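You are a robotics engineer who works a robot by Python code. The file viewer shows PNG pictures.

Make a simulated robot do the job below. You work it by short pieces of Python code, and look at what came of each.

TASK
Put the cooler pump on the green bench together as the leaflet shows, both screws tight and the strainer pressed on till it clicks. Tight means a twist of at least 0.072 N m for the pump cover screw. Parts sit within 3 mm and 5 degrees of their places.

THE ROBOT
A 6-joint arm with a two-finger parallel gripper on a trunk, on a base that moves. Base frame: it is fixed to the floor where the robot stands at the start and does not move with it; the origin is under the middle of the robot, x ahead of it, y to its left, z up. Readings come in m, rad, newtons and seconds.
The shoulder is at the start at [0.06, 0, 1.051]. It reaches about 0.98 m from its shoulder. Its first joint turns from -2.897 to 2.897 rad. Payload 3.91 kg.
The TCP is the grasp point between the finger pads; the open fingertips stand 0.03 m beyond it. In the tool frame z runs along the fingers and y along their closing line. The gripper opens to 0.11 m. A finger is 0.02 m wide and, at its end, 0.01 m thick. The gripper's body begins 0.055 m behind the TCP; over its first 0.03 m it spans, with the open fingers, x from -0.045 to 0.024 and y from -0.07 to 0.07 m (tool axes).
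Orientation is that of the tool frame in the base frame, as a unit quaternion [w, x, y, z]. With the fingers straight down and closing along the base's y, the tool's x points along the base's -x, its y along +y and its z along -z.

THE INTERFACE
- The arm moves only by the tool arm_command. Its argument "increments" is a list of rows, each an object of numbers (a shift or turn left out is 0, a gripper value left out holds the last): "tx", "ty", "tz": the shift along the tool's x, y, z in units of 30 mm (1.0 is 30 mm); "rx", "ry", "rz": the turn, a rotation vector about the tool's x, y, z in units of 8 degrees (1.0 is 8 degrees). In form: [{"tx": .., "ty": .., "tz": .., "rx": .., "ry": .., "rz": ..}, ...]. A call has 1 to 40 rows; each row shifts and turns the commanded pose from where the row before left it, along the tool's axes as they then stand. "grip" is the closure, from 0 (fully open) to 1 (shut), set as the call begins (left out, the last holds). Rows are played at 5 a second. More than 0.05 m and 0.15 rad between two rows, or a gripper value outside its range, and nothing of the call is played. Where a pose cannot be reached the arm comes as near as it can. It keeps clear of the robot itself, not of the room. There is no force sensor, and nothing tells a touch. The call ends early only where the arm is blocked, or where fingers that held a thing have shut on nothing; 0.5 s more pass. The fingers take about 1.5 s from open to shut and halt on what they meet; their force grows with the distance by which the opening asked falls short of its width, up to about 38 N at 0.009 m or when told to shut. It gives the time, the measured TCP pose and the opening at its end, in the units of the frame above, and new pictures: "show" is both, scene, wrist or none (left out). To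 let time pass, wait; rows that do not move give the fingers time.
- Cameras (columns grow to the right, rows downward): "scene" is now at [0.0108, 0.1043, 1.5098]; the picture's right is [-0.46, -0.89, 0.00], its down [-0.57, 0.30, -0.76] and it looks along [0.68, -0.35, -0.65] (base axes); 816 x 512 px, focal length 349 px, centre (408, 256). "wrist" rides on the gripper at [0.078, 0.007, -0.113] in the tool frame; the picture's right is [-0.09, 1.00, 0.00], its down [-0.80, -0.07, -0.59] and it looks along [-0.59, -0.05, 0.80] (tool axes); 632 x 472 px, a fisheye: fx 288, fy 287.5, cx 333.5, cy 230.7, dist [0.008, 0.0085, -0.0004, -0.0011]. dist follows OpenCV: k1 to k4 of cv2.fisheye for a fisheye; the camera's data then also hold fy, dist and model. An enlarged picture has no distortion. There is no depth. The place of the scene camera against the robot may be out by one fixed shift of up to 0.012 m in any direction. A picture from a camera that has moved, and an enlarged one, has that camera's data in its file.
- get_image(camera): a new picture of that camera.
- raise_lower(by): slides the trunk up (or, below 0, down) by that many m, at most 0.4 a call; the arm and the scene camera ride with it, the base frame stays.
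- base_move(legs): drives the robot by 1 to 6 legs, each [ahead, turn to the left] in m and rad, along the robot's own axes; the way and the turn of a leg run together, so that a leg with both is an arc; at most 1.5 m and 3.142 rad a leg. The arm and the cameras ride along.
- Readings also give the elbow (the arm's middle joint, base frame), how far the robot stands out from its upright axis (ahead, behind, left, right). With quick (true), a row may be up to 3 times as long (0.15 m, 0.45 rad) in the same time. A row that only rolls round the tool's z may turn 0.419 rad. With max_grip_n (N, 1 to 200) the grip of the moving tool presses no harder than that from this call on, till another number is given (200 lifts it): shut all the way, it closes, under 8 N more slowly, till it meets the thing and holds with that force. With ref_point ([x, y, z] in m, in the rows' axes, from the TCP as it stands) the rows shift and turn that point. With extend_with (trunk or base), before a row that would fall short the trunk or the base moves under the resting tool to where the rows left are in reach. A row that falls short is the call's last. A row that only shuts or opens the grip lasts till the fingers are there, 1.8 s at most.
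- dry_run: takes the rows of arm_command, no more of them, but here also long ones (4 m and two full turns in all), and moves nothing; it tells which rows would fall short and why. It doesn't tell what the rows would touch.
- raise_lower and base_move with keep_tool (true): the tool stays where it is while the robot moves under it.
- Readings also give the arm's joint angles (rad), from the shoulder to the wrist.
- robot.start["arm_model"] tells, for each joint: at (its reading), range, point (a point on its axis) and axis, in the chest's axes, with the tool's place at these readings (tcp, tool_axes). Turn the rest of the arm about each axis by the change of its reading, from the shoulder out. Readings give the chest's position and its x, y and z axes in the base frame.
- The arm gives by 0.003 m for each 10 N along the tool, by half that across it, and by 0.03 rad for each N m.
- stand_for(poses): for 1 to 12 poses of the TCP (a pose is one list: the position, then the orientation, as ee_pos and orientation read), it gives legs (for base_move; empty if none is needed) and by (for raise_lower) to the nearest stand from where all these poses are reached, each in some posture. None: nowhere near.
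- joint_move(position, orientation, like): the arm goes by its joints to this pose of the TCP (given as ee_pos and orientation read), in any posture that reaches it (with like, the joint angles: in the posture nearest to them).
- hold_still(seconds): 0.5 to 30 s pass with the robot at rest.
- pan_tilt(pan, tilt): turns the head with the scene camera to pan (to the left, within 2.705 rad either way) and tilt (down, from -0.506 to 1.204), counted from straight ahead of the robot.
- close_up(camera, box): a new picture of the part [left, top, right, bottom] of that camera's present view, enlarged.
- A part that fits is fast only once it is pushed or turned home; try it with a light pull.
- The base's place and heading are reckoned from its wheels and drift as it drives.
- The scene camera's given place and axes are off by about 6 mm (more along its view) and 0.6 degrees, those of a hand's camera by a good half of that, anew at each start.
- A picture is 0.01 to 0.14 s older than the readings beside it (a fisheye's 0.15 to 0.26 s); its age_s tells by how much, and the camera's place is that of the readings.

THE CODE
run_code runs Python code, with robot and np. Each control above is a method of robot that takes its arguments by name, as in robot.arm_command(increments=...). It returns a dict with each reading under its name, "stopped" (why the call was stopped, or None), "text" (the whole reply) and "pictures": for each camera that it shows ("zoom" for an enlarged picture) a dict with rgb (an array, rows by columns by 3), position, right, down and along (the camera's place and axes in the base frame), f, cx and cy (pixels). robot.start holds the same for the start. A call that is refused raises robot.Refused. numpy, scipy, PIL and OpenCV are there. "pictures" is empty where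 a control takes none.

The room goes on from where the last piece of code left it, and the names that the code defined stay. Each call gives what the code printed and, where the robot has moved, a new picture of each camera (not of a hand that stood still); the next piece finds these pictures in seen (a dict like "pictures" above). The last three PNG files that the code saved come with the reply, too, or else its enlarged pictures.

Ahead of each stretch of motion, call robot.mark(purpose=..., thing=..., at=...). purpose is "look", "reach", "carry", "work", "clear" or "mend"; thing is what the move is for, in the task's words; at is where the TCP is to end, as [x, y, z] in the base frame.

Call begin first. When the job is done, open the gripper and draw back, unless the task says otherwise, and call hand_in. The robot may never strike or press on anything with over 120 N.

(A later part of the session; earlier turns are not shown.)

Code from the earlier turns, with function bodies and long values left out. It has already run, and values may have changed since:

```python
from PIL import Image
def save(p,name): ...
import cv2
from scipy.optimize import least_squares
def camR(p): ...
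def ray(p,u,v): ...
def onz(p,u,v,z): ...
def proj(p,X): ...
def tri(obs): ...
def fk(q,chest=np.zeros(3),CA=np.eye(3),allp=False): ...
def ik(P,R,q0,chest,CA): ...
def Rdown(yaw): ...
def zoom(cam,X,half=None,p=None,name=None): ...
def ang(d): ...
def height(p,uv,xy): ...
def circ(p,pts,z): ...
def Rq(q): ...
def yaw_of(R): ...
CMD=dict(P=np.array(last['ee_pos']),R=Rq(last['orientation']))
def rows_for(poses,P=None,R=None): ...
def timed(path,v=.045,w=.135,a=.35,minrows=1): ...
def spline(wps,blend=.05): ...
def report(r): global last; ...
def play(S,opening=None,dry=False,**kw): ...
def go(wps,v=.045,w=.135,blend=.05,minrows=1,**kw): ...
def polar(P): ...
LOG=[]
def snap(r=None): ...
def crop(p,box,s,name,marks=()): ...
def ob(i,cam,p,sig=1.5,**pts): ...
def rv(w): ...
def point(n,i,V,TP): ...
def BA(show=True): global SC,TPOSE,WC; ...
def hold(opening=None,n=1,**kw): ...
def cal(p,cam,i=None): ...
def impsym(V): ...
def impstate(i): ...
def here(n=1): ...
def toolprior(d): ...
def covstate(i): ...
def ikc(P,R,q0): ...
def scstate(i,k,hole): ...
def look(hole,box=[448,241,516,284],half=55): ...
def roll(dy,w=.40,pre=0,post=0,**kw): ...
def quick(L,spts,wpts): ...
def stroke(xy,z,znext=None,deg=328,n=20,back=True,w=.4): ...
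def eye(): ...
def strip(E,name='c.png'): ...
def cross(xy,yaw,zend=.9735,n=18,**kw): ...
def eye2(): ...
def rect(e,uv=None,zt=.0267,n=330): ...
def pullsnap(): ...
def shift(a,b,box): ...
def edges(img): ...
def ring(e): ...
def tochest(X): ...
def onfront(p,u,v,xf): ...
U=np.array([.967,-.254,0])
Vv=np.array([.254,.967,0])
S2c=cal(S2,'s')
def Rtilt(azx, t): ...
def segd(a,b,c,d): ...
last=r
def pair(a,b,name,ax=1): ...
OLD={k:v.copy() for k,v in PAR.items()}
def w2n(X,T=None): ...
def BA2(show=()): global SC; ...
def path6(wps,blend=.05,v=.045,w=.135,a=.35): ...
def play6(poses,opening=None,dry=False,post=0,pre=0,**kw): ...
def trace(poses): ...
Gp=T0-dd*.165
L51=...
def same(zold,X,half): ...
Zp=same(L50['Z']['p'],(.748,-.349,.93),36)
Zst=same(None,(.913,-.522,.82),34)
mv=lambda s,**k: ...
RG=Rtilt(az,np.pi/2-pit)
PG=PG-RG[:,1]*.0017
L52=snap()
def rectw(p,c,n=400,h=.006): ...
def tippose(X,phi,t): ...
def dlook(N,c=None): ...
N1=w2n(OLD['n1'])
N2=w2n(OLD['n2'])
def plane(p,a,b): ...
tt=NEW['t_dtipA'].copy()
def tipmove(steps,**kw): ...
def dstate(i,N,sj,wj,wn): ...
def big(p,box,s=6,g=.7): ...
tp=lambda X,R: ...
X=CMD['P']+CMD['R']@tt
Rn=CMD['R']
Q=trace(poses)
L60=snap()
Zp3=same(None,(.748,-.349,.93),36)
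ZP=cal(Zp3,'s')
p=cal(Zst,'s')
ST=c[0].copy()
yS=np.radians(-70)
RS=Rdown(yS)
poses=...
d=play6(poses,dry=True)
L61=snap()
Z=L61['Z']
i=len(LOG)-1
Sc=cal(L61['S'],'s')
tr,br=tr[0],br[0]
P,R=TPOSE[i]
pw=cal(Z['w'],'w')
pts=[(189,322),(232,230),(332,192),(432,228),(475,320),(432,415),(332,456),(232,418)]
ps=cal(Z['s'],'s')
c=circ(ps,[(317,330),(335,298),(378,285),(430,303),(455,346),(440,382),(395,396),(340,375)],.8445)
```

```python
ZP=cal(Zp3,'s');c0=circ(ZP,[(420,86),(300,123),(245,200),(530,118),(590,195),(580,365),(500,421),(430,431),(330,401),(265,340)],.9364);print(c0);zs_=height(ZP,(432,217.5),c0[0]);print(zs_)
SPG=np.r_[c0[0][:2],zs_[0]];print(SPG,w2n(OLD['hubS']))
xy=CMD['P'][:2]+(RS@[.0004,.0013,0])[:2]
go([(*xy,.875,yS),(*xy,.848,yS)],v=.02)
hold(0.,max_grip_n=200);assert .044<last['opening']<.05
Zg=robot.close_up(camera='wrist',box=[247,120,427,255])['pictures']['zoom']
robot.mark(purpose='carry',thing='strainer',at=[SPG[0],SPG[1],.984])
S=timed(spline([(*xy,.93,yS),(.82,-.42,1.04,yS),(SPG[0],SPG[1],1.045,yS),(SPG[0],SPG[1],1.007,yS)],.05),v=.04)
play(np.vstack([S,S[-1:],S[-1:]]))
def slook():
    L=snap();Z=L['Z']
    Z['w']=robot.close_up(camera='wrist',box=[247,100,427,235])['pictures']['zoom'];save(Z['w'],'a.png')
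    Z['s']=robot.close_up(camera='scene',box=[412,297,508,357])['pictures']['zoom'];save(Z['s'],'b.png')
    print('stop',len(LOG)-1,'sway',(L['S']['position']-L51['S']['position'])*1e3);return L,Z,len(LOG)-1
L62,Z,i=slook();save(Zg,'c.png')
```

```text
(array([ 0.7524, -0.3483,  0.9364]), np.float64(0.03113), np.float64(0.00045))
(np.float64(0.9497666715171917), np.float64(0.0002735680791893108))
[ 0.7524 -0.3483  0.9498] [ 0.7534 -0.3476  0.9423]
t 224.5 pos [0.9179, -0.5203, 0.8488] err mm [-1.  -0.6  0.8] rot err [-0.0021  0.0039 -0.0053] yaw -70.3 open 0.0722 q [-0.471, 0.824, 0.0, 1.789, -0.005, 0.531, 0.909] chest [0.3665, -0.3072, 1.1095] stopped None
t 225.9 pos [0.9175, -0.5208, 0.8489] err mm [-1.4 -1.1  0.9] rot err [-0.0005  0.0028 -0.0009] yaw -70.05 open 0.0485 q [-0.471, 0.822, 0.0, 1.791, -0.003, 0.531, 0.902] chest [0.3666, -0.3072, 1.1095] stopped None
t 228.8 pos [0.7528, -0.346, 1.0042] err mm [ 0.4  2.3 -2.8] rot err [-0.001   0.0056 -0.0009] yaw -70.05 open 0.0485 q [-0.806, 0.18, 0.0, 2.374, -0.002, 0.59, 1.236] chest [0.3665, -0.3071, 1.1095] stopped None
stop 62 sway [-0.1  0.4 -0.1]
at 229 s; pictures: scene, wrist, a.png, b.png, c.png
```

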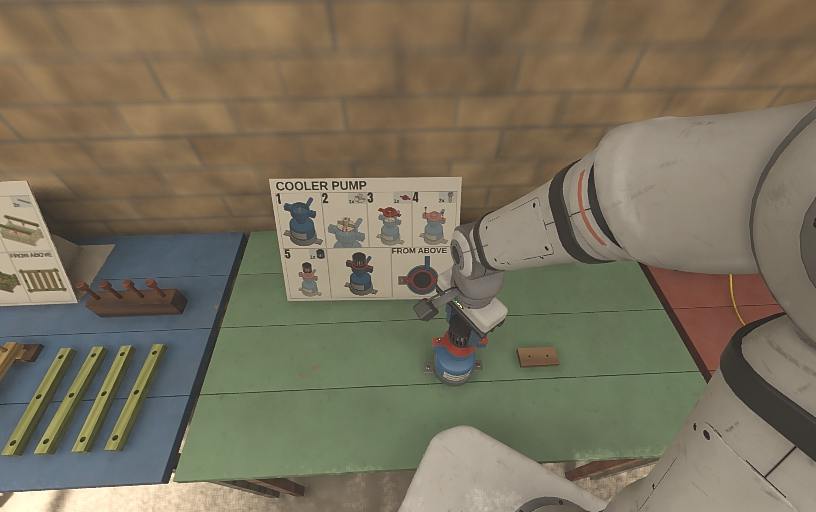

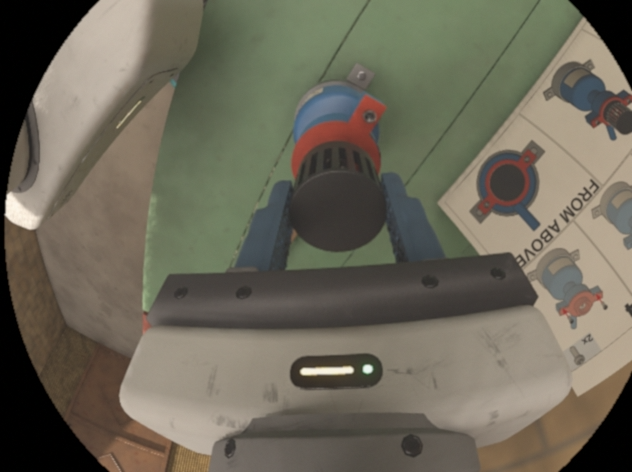

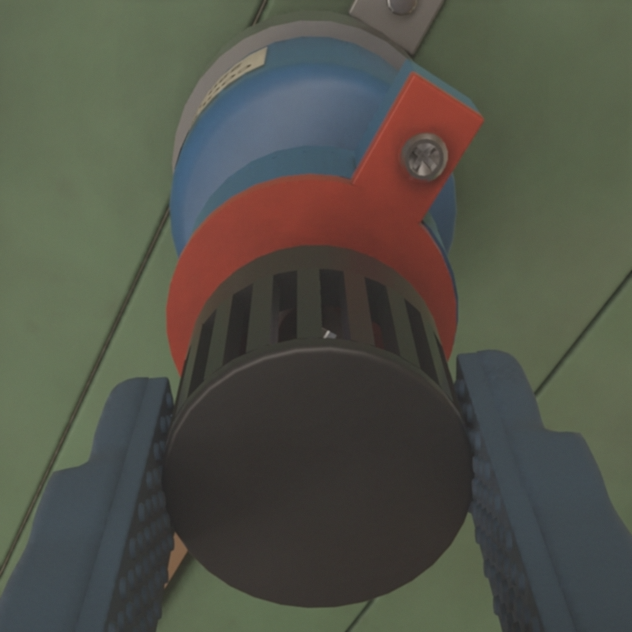

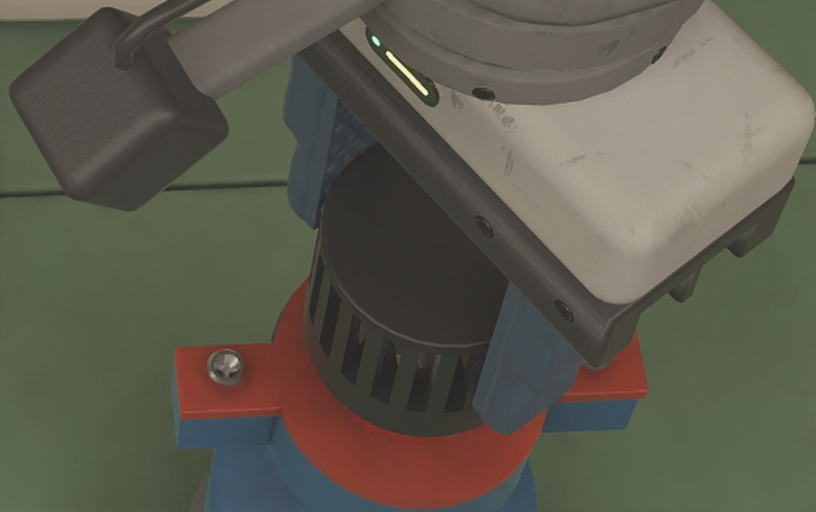

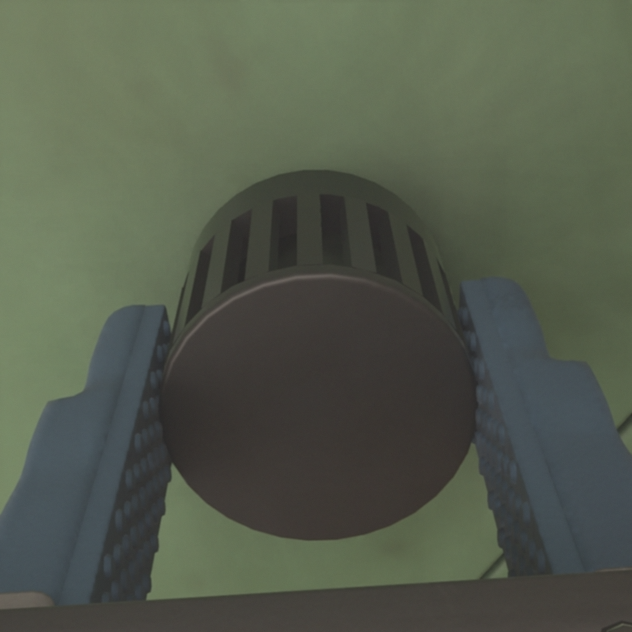

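```python
def sfit(L,sb,wb,wc,n1s,n1w,stop=None,wtop=None):
    P0,R0=toolprior(dict(L,contact=True));ps=cal(L['Z']['s'],'s');ps['position']=ps['position']+(N1-onz(ps,*n1s,N1[2]))
    def pw_(x):
        q=cal(L['Z']['w'],'w');Rw=R0@WC[1];q.update(position=P0+x[3:6]+R0@WC[0],right=Rw[:,0],down=Rw[:,1],along=Rw[:,2]);return q
    def f(x):
        pw=pw_(x);B=CV+x[:3];o=[]
        o+=[np.linalg.norm((onz(ps,*uv,B[2])-B)[:2])-x[6] for uv in sb];o+=[np.linalg.norm((onz(pw,*uv,B[2])-B)[:2])-x[6] for uv in wb]
        o+=[np.linalg.norm((onz(pw,*uv,CV[2])-CV)[:2])-.031 for uv in wc];o+=list((onz(pw,*n1w,N1[2])-N1)[:2])
        T=B+np.r_[x[7:9],.0435]
        if stop: o+=[np.linalg.norm((onz(ps,*uv,T[2])-T)[:2])-x[6] for uv in stop]
        if wtop: o+=[np.linalg.norm((onz(pw,*uv,T[2])-T)[:2])-x[6] for uv in wtop]
        return np.r_[np.array(o)/.0002,x[3:6]/.0015,(x[6]-.0245)/.0003,x[7:9]/.0005]
    s=least_squares(f,np.r_[0,0,.01,0,0,0,.0245,0,0],x_scale=.001)
    print('bottom-cover mm',(s.x[:3]*1e3).round(2),'cam',(s.x[3:6]*1e3).round(1),'r',round(s.x[6]*1e3,2),'lean',(s.x[7:9]*1e3).round(2),'rms',np.sqrt((s.fun**2).mean()).round(2));return s.x[:3]
ZP=cal(Zp3,'s');ZP['position']=ZP['position']+(N1-onz(ZP,177,246,N1[2]))
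CV=circ(ZP,[(420,86),(300,127),(245,200),(530,118),(590,195),(580,365),(500,421),(430,431),(330,401),(265,340)],.9364)[0];print(CV,onz(ZP,432,217.5,.951))
ZP['position']=ZP['position'];CV[:2]=(CV[:2]+onz(ZP,432,217.5,.9505)[:2])/2
e=sfit(L62,[(304,335),(320,377),(360,417),(400,433),(440,436),(475,428)],[(200,314),(232,274),(275,251),(318,245),(365,255),(405,280),(431,315)],[(167,310),(180,262),(215,212),(262,184),(315,175),(348,179),(440,246),(457,300),(172,352)],(226.5,363.5),(426.5,158),stop=[(320,230),(332,283),(370,324),(430,346),(480,345),(340,177)],wtop=[(165,470),(180,535),(240,591),(315,607),(400,586),(455,535),(474,475),(320,347),(230,372),(410,371)])
```

```text
[ 0.7519 -0.3483  0.9364] [ 0.7516 -0.3477  0.951 ]
bottom-cover mm [ 0.15  0.93 19.46] cam [-0.3 -1.6 -1.4] r 24.2 lean [0.04 0.66] rms 1.67
at 229 s; pictures: none, as the robot has not moved
```

```python
xy=CMD['P'][:2]+[-.0001,-.0008]
play(np.array([(*xy,z,yS) for z in (1.0055,1.003,1.0005,.998,.9955,.993,.993,.993)]))
L63,Z,i=slook()
```

```text
t 230.5 pos [0.7529, -0.3489, 0.9999] err mm [0.6 0.2 6.9] rot err [0.0023 0.0033 0.0008] yaw -69.96 open 0.0485 q [-0.798, 0.194, 0.0, 2.377, 0.0, 0.574, 1.225] chest [0.364, -0.3067, 1.1103] stopped None
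stop 63 sway [-1.5 -0.1  0.3]
at 231 s; pictures: scene, wrist, a.png, b.png
```

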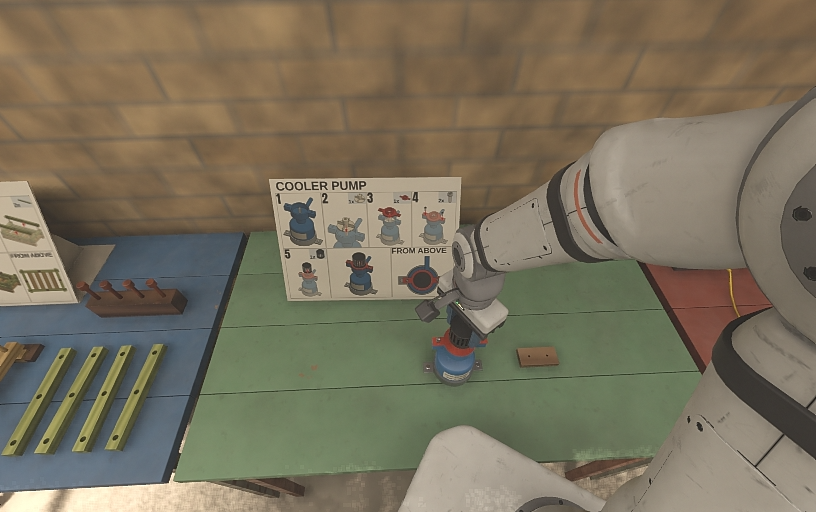

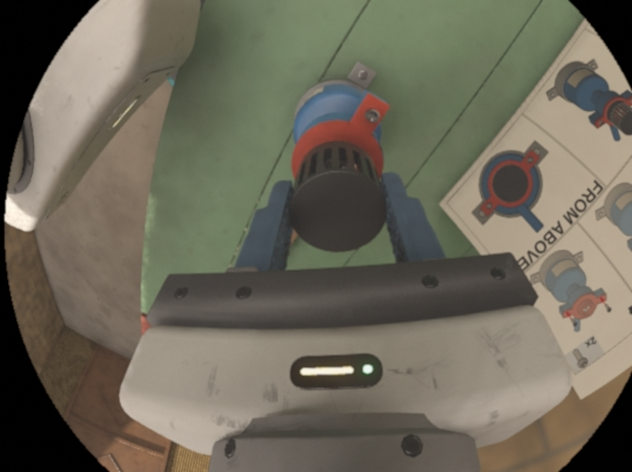

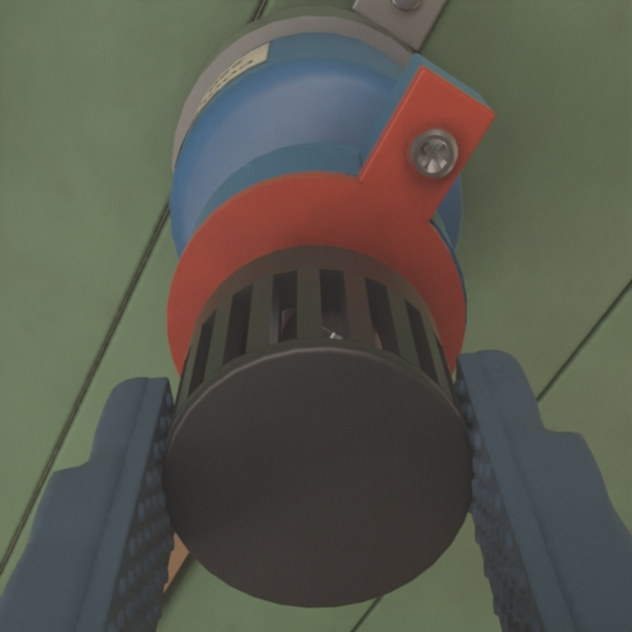

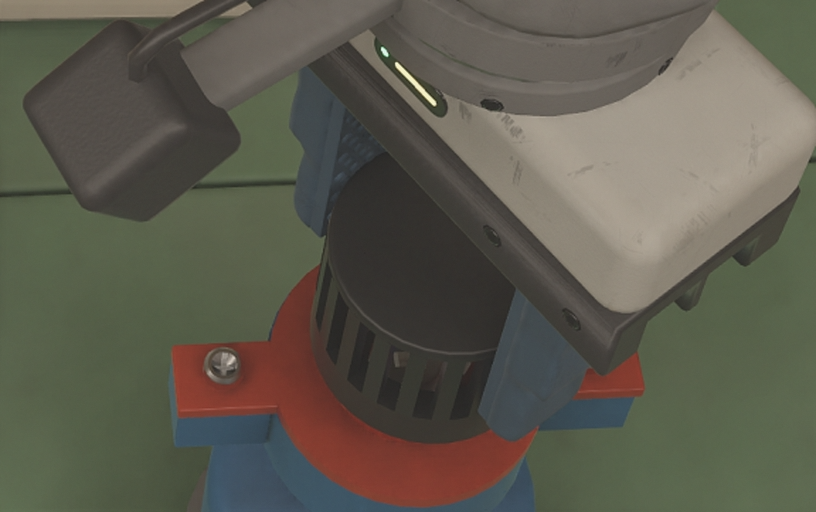

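```python
SB=np.array([(304,335),(320,377),(360,417),(400,433),(440,436),(475,428)]);WB=[(200,314),(232,274),(275,251),(318,245),(365,255),(405,280),(431,315)]
STOP=np.array([(320,230),(332,283),(370,324),(430,346),(480,345),(340,177)]);WTOP=[(165,470),(180,535),(240,591),(315,607),(400,586),(455,535),(474,475),(320,347),(230,372),(410,371)]
def track(a,b,box,m=45):
    A=cv2.cvtColor(np.asarray(a).astype(np.uint8),cv2.COLOR_RGB2GRAY);B=cv2.cvtColor(np.asarray(b).astype(np.uint8),cv2.COLOR_RGB2GRAY)
    r=cv2.matchTemplate(B[box[1]-m:box[3]+m,box[0]-m:box[2]+m],A[box[1]:box[3],box[0]:box[2]],cv2.TM_CCOEFF_NORMED);y_,x_=np.unravel_index(r.argmax(),r.shape)
    sub=lambda a,b,c:.5*(a-c)/(a-2*b+c)
    return np.array([x_-m+sub(*r[y_,x_-1:x_+2]),y_-m+sub(*r[y_-1:y_+2,x_])])
ds=track(L62['Z']['s']['rgb'],Z['s']['rgb'],(335,290,470,400));dn=track(L62['Z']['s']['rgb'],Z['s']['rgb'],(165,340,260,440));print(ds,dn)
e=sfit(L63,SB+ds,WB,[(167,310),(181,260),(217,210),(265,181),(320,172),(355,177),(448,243),(466,300),(172,352)],np.array((226.5,363.5))+dn,(436,154.5),stop=STOP+ds,wtop=WTOP)
```

```text
[7.0089 7.5543] [-2.8691 -1.8858]
Traceback (most recent call last):
  File "code114", line 10, in <module>
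    e=sfit(L63,SB+ds,WB,[(167,310),(181,260),(217,210),(265,181),(320,172),(355,177),(448,243),(466,300),(172,352)],np.array((226.5,363.5))+dn,(436,154.5),stop=STOP+ds,wtop=WTOP)
  File "code112", line 14, in sfit
    s=least_squares(f,np.r_[0,0,.01,0,0,0,.0245,0,0],x_scale=.001)
  File "code112", line 11, in f
    if stop: o+=[np.linalg.norm((onz(ps,*uv,T[2])-T)[:2])-x[6] for uv in stop]
       ^^^^
ValueError: The truth value of an array with more than one element is ambiguous. Use a.any() or a.all()
at 231 s; pictures: none, as the robot has not moved
```

```python
e=sfit(L63,SB+ds,WB,[(167,310),(181,260),(217,210),(265,181),(320,172),(355,177),(448,243),(466,300),(172,352)],np.array((226.5,363.5))+dn,(436,154.5),stop=list(STOP+ds),wtop=WTOP)
for d in (L62,L63):
    q=np.array(d['r']['joint angles']);print(fk(q,np.array(d['r']['chest position']),np.array(d['r']['chest axes']).T)[0],toolprior(dict(d,contact=True))[0],d['cmd']['P'])
```

```text
bottom-cover mm [-0.12 -1.8  13.67] cam [ 0.2 -1.3 -1.7] r 24.35 lean [0.15 0.49] rms 1.4
[ 0.7534 -0.3457  1.0044] [ 0.7527 -0.346   1.0045] [ 0.7524 -0.3483  1.007 ]
[ 0.7513 -0.3478  1.0001] [ 0.7517 -0.3486  0.9999] [ 0.7523 -0.3491  0.993 ]
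at 231 s; pictures: none, as the robot has not moved
```

```python
robot.mark(purpose='mend',thing='strainer',at=[SPG[0],SPG[1],.996])
x0=xy.copy();xy=xy+[.0001,.0015]
play(np.array([(*x0,.997,yS),(*x0,.9992,yS),(*(x0+xy)/2,.9992,yS),(*xy,.999,yS),(*xy,.998,yS),(*xy,.9965,yS),(*xy,.9965,yS),(*xy,.9965,yS)]))
L64,Z,i=slook()
```

```text
t 232.2 pos [0.7511, -0.346, 0.9973] err mm [-1.3  1.6  0.8] rot err [-0.001   0.0056 -0.0009] yaw -70.05 open 0.0485 q [-0.805, 0.195, 0.0, 2.382, -0.002, 0.567, 1.236] chest [0.3653, -0.3066, 1.1108] stopped None
stop 64 sway [-0.3  0.3  0. ]
at 232 s; pictures: scene, wrist, a.png, b.png
```

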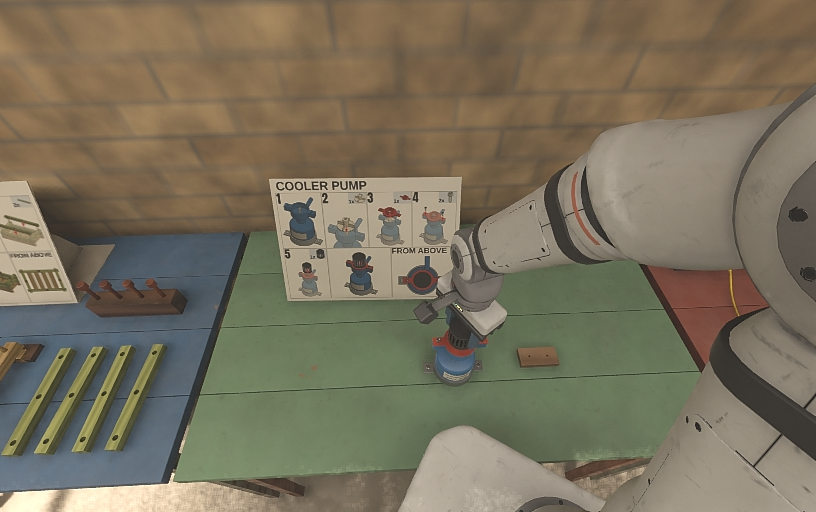

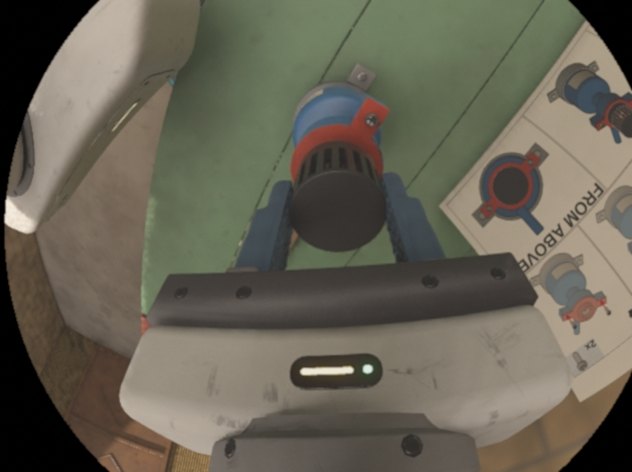

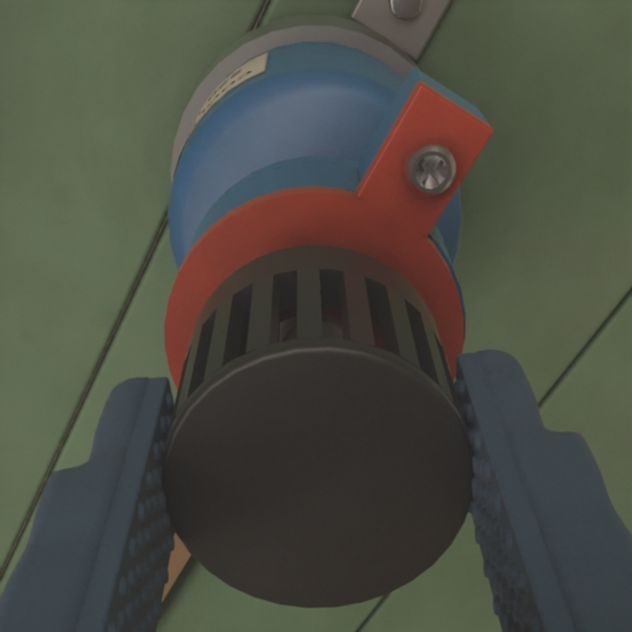

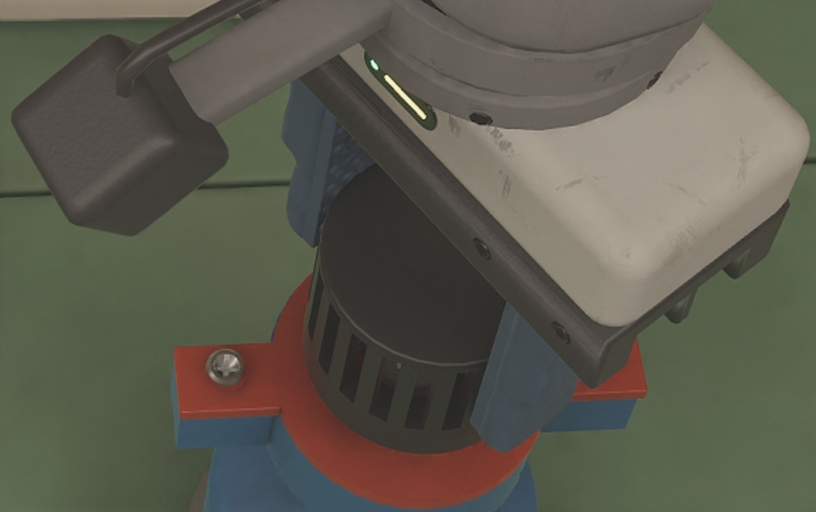

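```python
ds=track(L62['Z']['s']['rgb'],Z['s']['rgb'],(335,290,470,400));dn=track(L62['Z']['s']['rgb'],Z['s']['rgb'],(165,340,260,440))
e=sfit(L64,SB+ds,WB,[(165,328),(179,275),(215,225),(263,197),(318,187),(353,192),(447,260),(465,318),(171,370)],np.array((226.5,363.5))+dn,(434,170.5),stop=list(STOP+ds),wtop=WTOP)
assert e[2]<.0128
xy=xy-e[:2]*.6
robot.mark(purpose='work',thing='strainer',at=[*xy,.985])
play(np.array([(*xy,z,yS) for z in (.995,.992,.989,.986,.983,.980,.9775,.976,.976,.976)]))
L65,Z,i=slook()
```

```text
bottom-cover mm [-0.32  0.31 10.98] cam [ 0.6 -1.5 -1.2] r 24.46 lean [0.24 0.46] rms 1.49
t 234.3 pos [0.7509, -0.3471, 0.9864] err mm [-1.7  0.7 10.4] rot err [ 0.0011  0.0016 -0.0009] yaw -70.05 open 0.0485 q [-0.803, 0.227, 0.0, 2.388, 0.0, 0.527, 1.23] chest [0.3645, -0.3069, 1.1111] stopped None
stop 65 sway [-2.1  0.9  0.3]
at 234 s; pictures: scene, wrist, a.png, b.png
```

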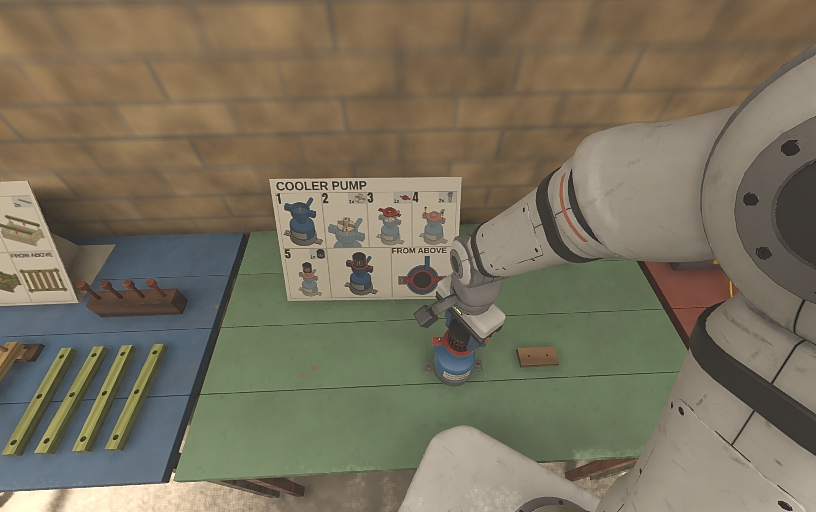

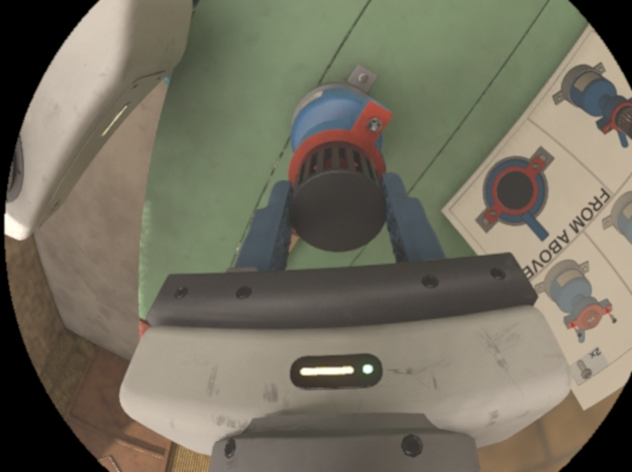

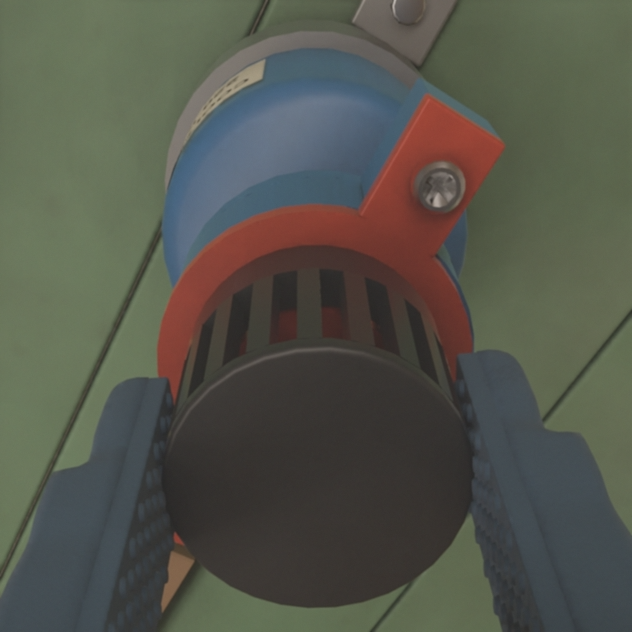

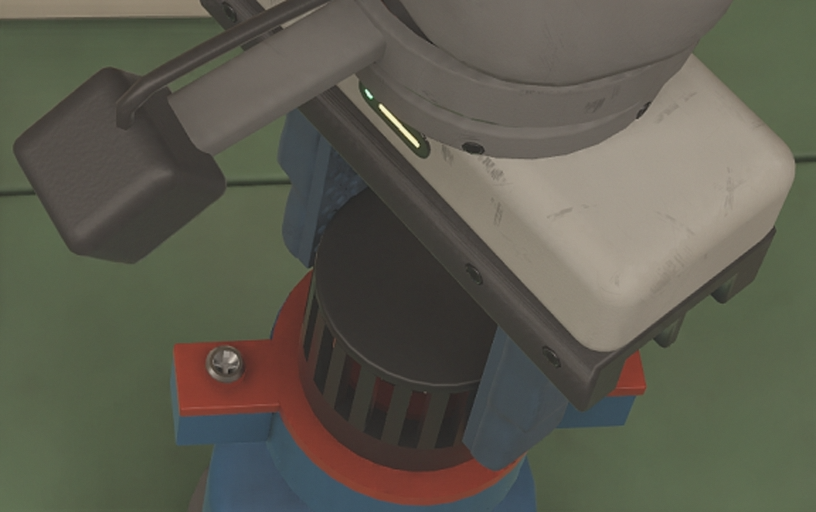

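```python
ds=track(L62['Z']['s']['rgb'],Z['s']['rgb'],(335,290,470,400),m=55);dn=track(L62['Z']['s']['rgb'],Z['s']['rgb'],(165,340,260,440));print(ds,dn)
WC65=[(158,355),(172,296),(210,244),(260,215),(318,204),(355,209),(455,285),(473,340),(164,378)]
e=sfit(L65,SB+ds,WB,WC65[:-1],np.array((226.5,363.5))+dn,(442,189),stop=list(STOP+ds),wtop=WTOP)
if e[2]<.001:
    play(np.array([(*xy,z,yS) for z in (.980,.985,.9875,.9888,.9888,.9888,.9888)]))
    L66,Z,i=slook()
    print('strainer shift px',track(L65['Z']['s']['rgb'],Z['s']['rgb'],(330,330,460,440),m=25)-track(L65['Z']['s']['rgb'],Z['s']['rgb'],(165,340,260,440),m=25),'wrist',track(L65['Z']['w']['rgb'],Z['w']['rgb'],(380,90,510,240),m=25))
```

```text
[-7.4173 39.1595] [-1.0728 -3.5205]
bottom-cover mm [-0.33  0.15 -1.02] cam [ 0.7 -0.7 -1.2] r 24.61 lean [0.46 0.27] rms 1.98
t 235.8 pos [0.7515, -0.3468, 0.9894] err mm [-1.1  1.   0.6] rot err [ 0.0007  0.0044 -0.0009] yaw -70.05 open 0.0485 q [-0.801, 0.215, 0.0, 2.388, 0.002, 0.543, 1.229] chest [0.3662, -0.3065, 1.1095] stopped None
stop 66 sway [0.  0.5 0. ]
strainer shift px [ 4.9841 -8.5925] wrist [-0.2588 -8.6969]
at 236 s; pictures: scene, wrist, a.png, b.png
```

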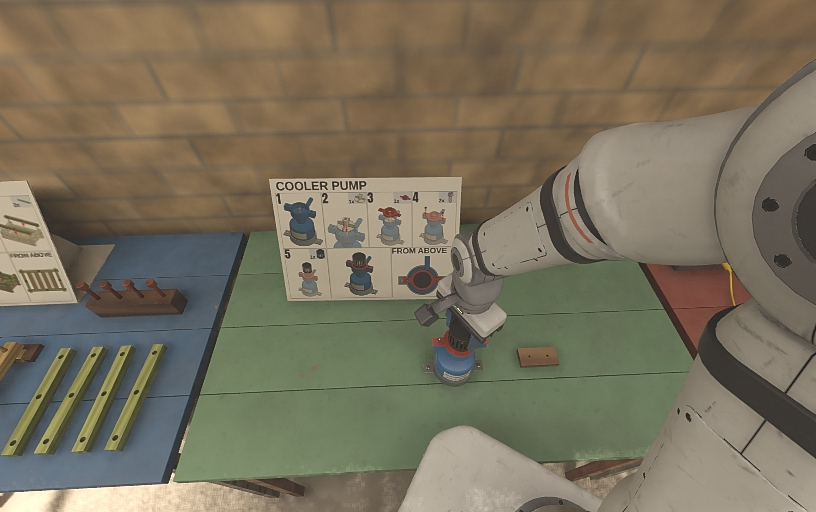

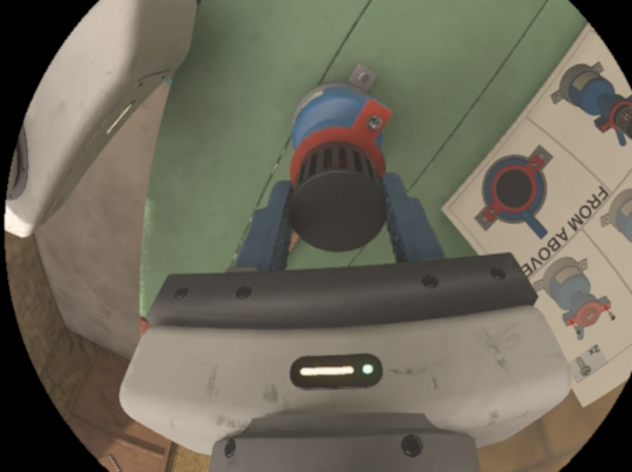

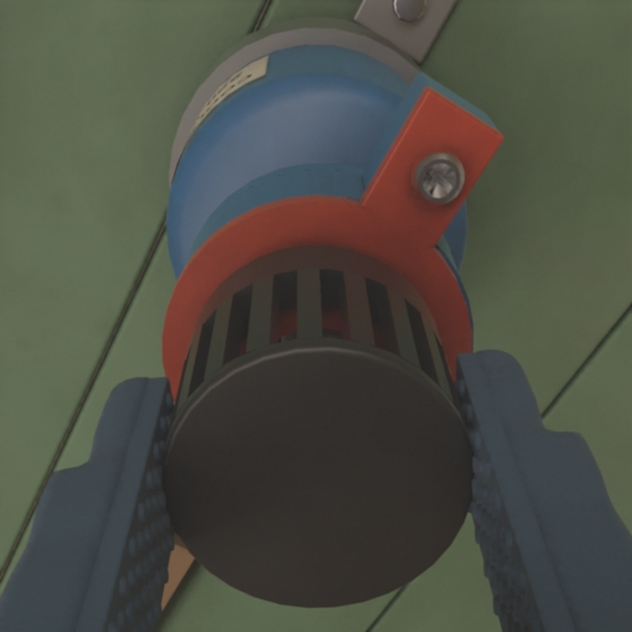

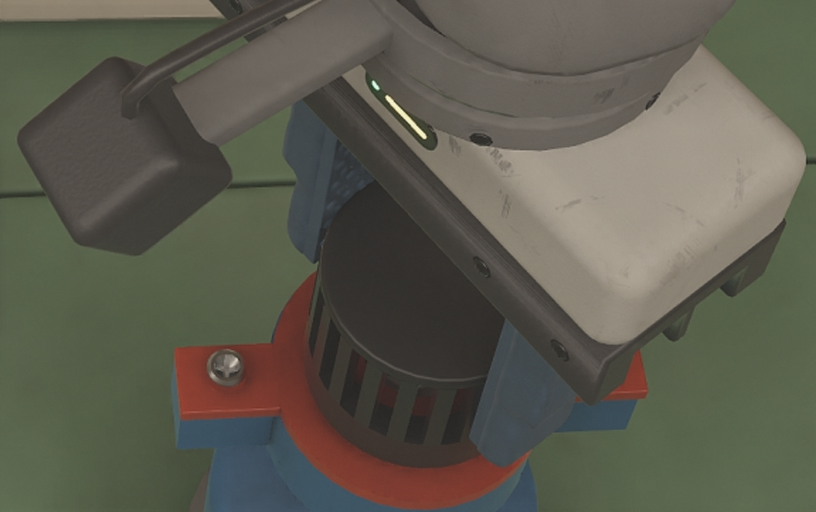

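```python
save(robot.close_up(camera='scene',box=[278,248,346,300])['pictures']['zoom'],'a.png')
save(robot.close_up(camera='wrist',box=[545,45,632,150])['pictures']['zoom'],'b.png')
z=robot.close_up(camera='scene',box=[436,322,484,358])['pictures']['zoom'];Image.fromarray(big(z,(0,0,816,512),1,.55)).save('c.png')
```

```text
at 236 s; pictures: a.png, b.png, c.png
```

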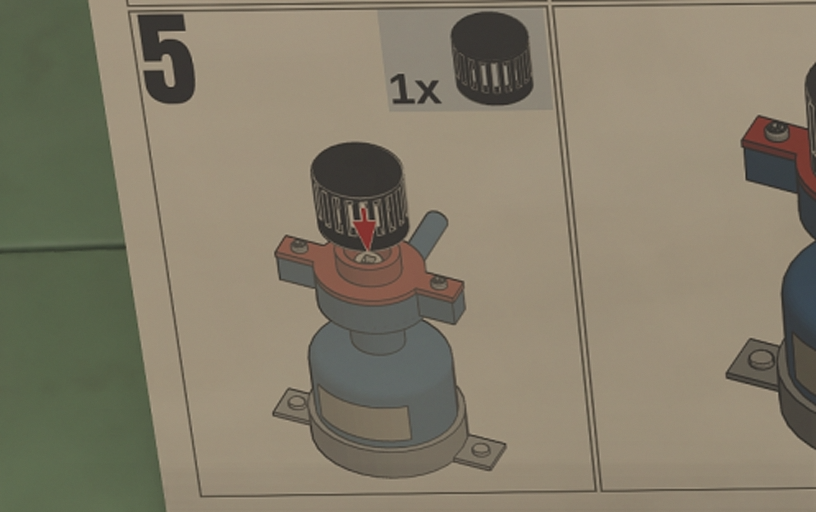

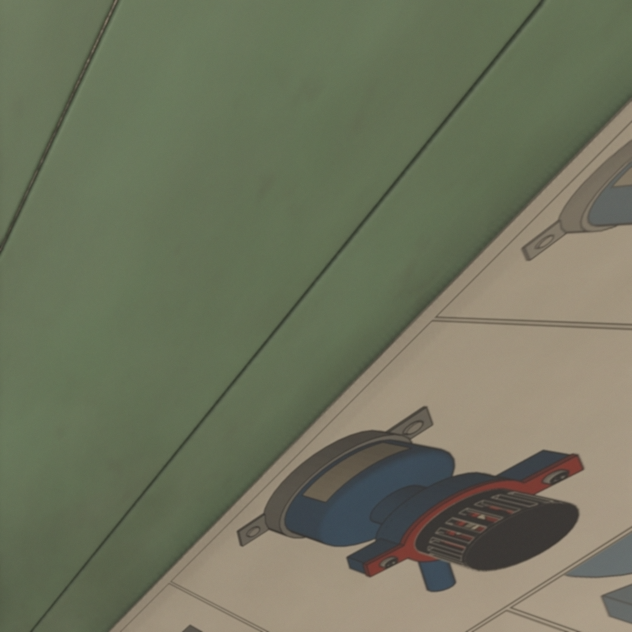

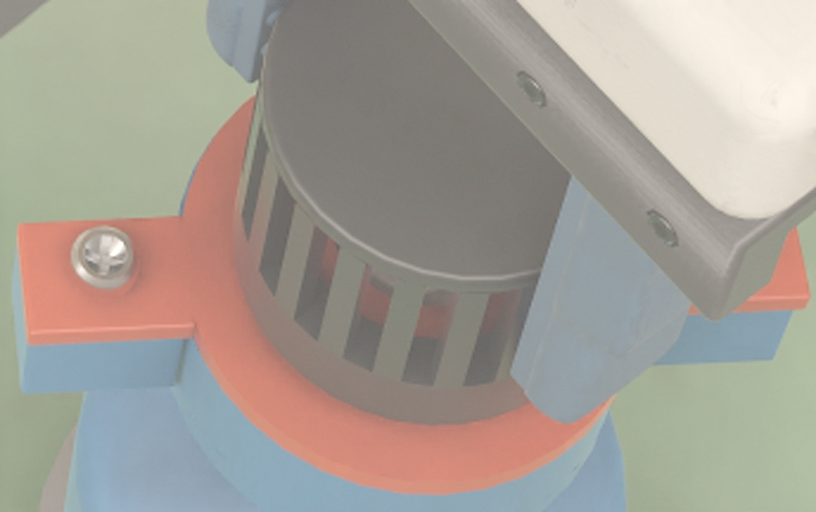

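```python
robot.mark(purpose='mend',thing='strainer',at=[*xy,.986])
play(np.array([(*xy,z,yS) for z in (.991,.995,1.0,1.005,1.009,1.011,1.0105,1.008,1.005,1.0025,1.0012,1.0012,1.0012)]))
L67,Z,i=slook()
def srel(L,ref=L65):
    a=track(ref['Z']['s']['rgb'],L['Z']['s']['rgb'],(330,330,460,440),m=55)-track(ref['Z']['s']['rgb'],L['Z']['s']['rgb'],(165,340,260,440),m=25)
    return a
print(srel(L67),srel(L66),srel(L64),srel(L63),srel(L62))
```

```text
t 238.5 pos [0.7523, -0.3473, 1.0023] err mm [-0.3  0.5  1.1] rot err [-0.001   0.0056 -0.0009] yaw -70.05 open 0.0485 q [-0.801, 0.185, 0.0, 2.375, -0.002, 0.585, 1.232] chest [0.3661, -0.3066, 1.1094] stopped None
stop 67 sway [-0.1  0.3  0. ]
[ 12.546  -39.3436] [ 4.9841 -8.5925] [  5.9034 -23.5754] [ 15.8038 -33.1942] [  6.383  -42.7066]
at 239 s; pictures: scene, wrist, a.png, b.png
```

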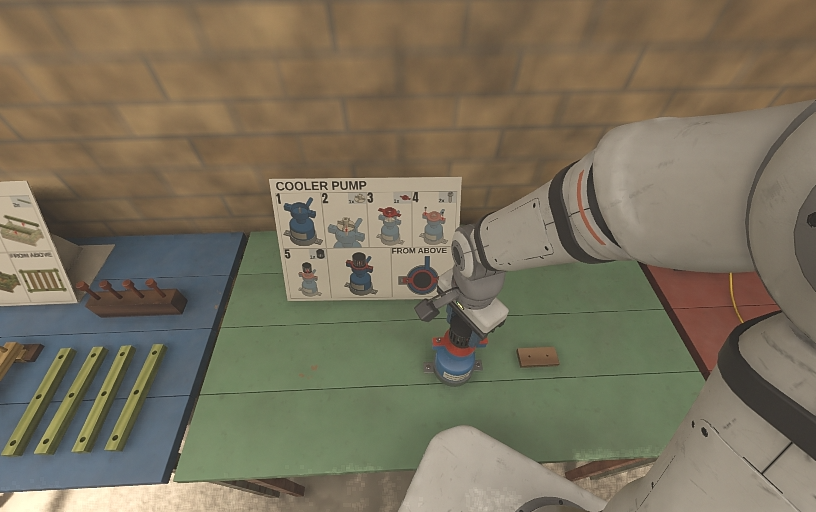

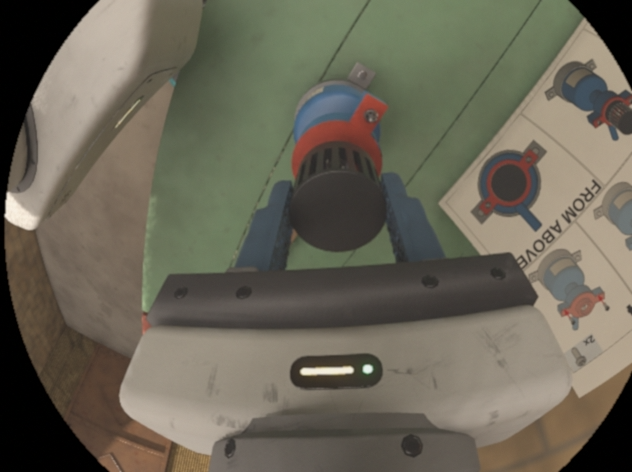

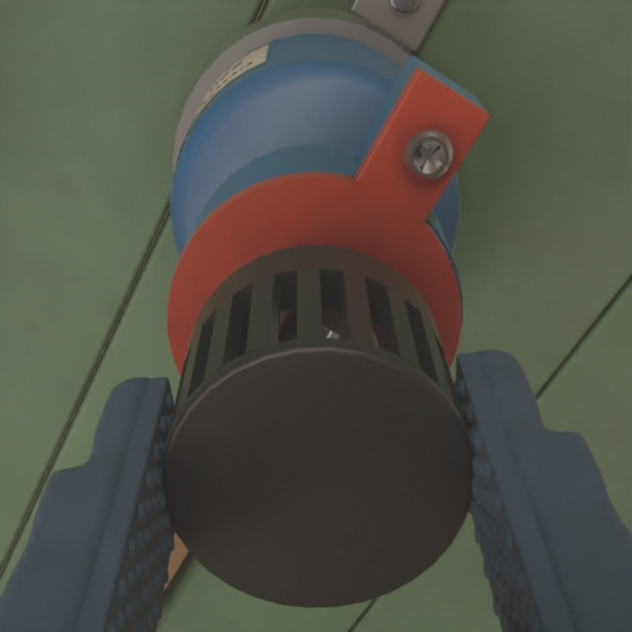

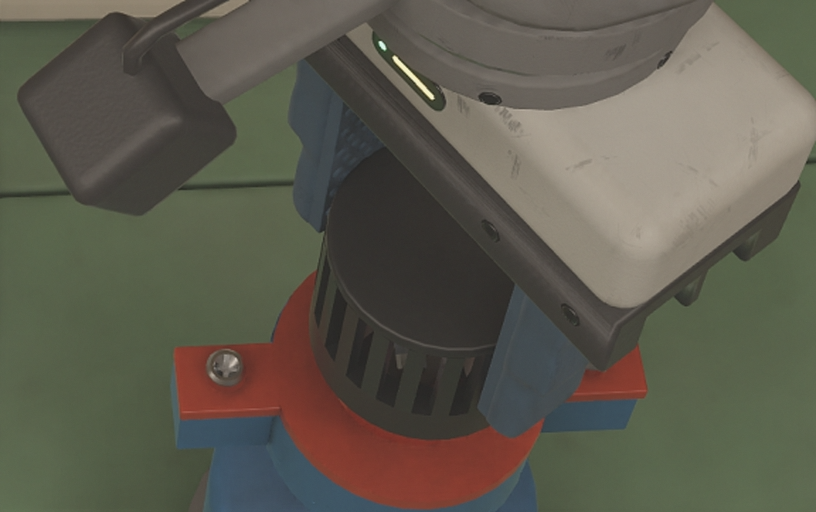

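```python
L68,Z,i=slook()
ds=track(L62['Z']['s']['rgb'],Z['s']['rgb'],(335,290,470,400),m=55);dn=track(L62['Z']['s']['rgb'],Z['s']['rgb'],(165,340,260,440))
print(ds,dn,SB,WB,STOP,WTOP)
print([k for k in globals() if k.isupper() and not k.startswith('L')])
print(srel(L68))
```

```text
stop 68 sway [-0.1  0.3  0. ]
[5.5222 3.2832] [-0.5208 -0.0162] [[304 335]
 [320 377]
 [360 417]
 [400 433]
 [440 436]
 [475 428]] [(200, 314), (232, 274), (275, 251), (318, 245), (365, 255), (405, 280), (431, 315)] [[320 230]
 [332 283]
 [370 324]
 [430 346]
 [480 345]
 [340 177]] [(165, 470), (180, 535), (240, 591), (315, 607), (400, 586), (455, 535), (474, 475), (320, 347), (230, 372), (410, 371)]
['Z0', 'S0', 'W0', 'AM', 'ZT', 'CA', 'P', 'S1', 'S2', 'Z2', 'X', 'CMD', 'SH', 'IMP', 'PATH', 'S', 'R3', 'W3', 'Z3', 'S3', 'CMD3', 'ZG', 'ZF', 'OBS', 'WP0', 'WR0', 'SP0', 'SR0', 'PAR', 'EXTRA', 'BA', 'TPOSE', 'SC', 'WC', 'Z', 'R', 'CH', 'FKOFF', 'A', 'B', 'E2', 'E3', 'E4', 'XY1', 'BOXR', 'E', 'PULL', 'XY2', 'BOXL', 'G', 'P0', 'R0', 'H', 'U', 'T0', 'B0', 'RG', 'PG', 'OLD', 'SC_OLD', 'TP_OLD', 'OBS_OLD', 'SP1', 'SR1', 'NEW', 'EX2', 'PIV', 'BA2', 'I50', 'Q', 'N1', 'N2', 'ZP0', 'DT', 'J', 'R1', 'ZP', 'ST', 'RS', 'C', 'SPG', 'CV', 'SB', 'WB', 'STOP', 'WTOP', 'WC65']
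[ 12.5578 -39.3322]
at 239 s; pictures: a.png, b.png
```

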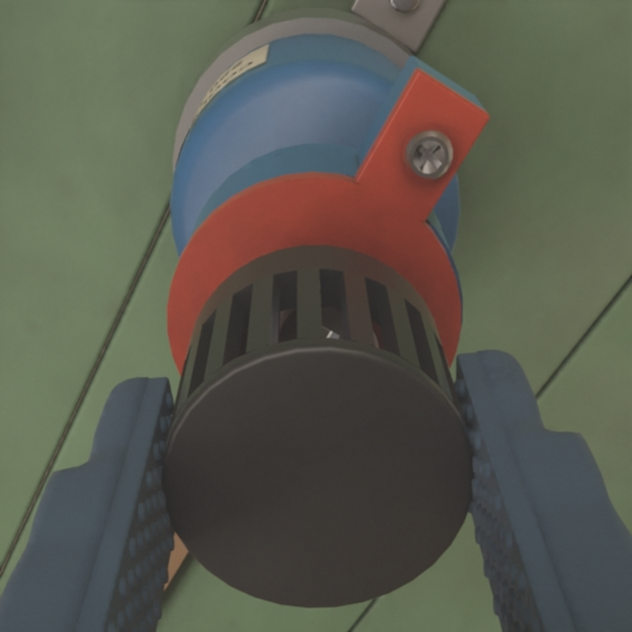

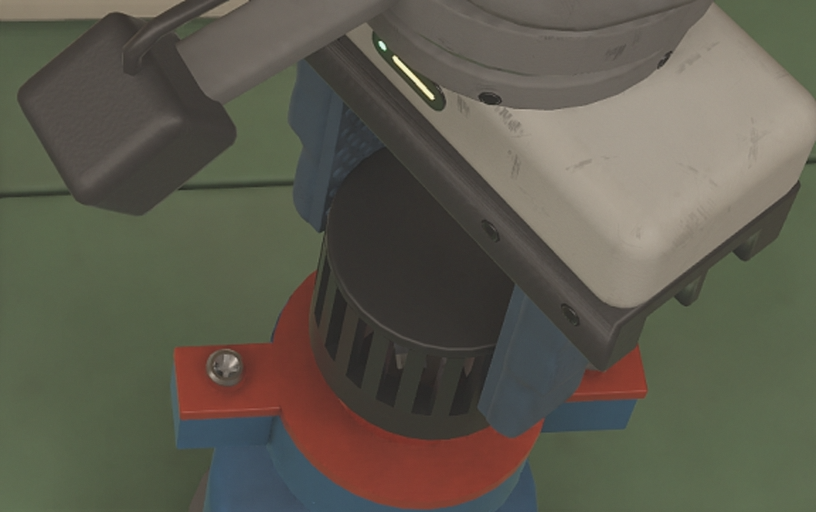

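```python
print(WC65)
from scipy.ndimage import map_coordinates, gaussian_filter
def red_edge(im,c,r0,r1,angs):
    im=im.astype(float);red=gaussian_filter(im[...,0]-(im[...,1]+im[...,2])/2,1.0);out=[]
    for a in angs:
        rr=np.arange(r0,r1,.25);u=c[0]+rr*np.cos(np.radians(a));v=c[1]-rr*np.sin(np.radians(a))
        s=map_coordinates(red,[v,u],order=1);g=np.gradient(s);k=np.argmin(g);out.append((round(u[k],1),round(v[k],1)))
    return out
wc=red_edge(Z['w']['rgb'],(314,315),125,165,[180,165,150,135,120,105,90,80,30,15,0]);print(wc)
o=sfit(L68,SB+ds,WB,wc,np.array((226.5,363.5))+dn,(431,156.5),stop=list(STOP+ds),wtop=WTOP)
wc65=red_edge(L65['Z']['w']['rgb'],np.mean(np.array(WC65),0)*0+np.array((314,360)),125,185,[180,165,150,135,120,105,90,80,30,15]);print(wc65)
save(L65['Z']['w'],'a.png');save(L65['Z']['s'],'b.png')
```

```text
[(158, 355), (172, 296), (210, 244), (260, 215), (318, 204), (355, 209), (455, 285), (473, 340), (164, 378)]
[(np.float64(166.5), np.float64(315.0)), (np.float64(172.5), np.float64(277.1)), (np.float64(187.8), np.float64(242.1)), (np.float64(211.1), np.float64(212.1)), (np.float64(241.9), np.float64(190.1)), (np.float64(276.9), np.float64(176.4)), (np.float64(314.0), np.float64(171.5)), (np.float64(339.0), np.float64(173.4)), (np.float64(439.8), np.float64(242.4)), (np.float64(455.3), np.float64(277.1)), (np.float64(460.2), np.float64(315.0))]
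bottom-cover mm [ 0.57 -1.   16.06] cam [ 0.6 -1.7 -1.7] r 24.43 lean [0.11 0.54] rms 1.51
[(np.float64(156.8), np.float64(360.0)), (np.float64(161.6), np.float64(319.2)), (np.float64(177.4), np.float64(281.1)), (np.float64(202.3), np.float64(248.3)), (np.float64(235.5), np.float64(224.0)), (np.float64(273.6), np.float64(209.1)), (np.float64(314.0), np.float64(203.2)), (np.float64(341.2), np.float64(205.6)), (np.float64(451.7), np.float64(280.5)), (np.float64(467.3), np.float64(318.9))]
at 239 s; pictures: a.png, b.png
```

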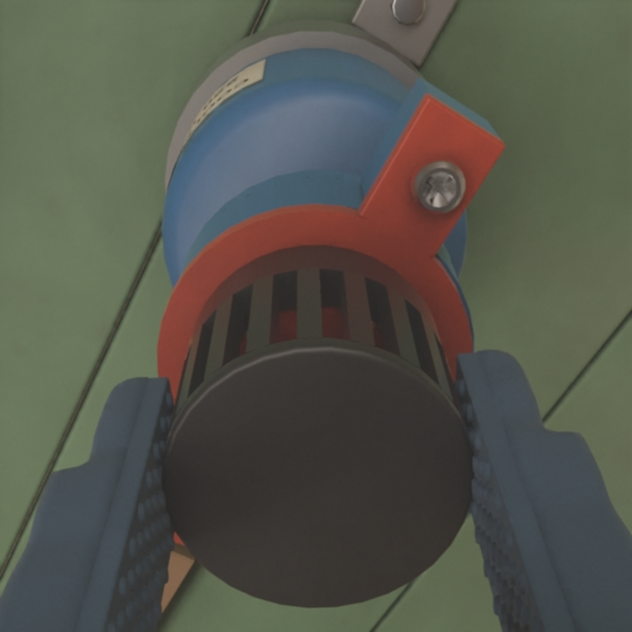

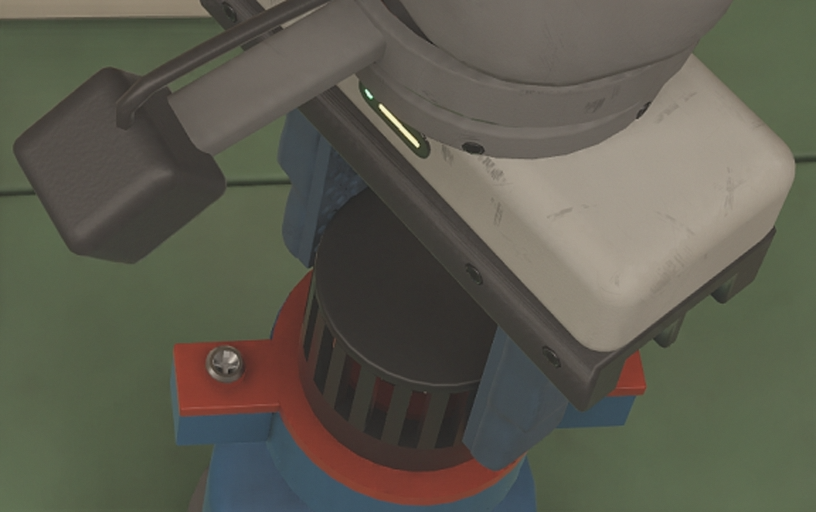

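```python
for nm,L in (('L65',L65),):
    Zs=L['Z']['s']['rgb']
    ds_=track(L62['Z']['s']['rgb'],Zs,(335,290,470,400),m=55);dn_=track(L62['Z']['s']['rgb'],Zs,(165,340,260,440));print(ds_,dn_)
    sfit(L,SB+ds_,WB,wc65,np.array((226.5,363.5))+dn_,(441,189),stop=list(STOP+ds_),wtop=WTOP)
for k in range(61,len(LOG)):
    L=LOG[k];print(k,{a:(np.round(b,4) if isinstance(b,(np.ndarray,float,list)) else '') for a,b in L.items() if a not in('S','W','Z','R')})
s=robot.get_image(camera='scene')['pictures']['scene'];save(s,'a.png')
```

```text
[-7.4173 39.1595] [-1.0728 -3.5205]
bottom-cover mm [ 0.03 -0.2  -1.76] cam [ 1.  -0.9 -1.6] r 24.71 lean [0.47 0.24] rms 2.16
61 {'r': '', 'cmd': ''}
62 {'r': '', 'cmd': ''}
63 {'r': '', 'cmd': ''}
64 {'r': '', 'cmd': ''}
65 {'r': '', 'cmd': ''}
66 {'r': '', 'cmd': ''}
67 {'r': '', 'cmd': ''}
68 {'r': '', 'cmd': ''}
at 239 s; pictures: a.png
```

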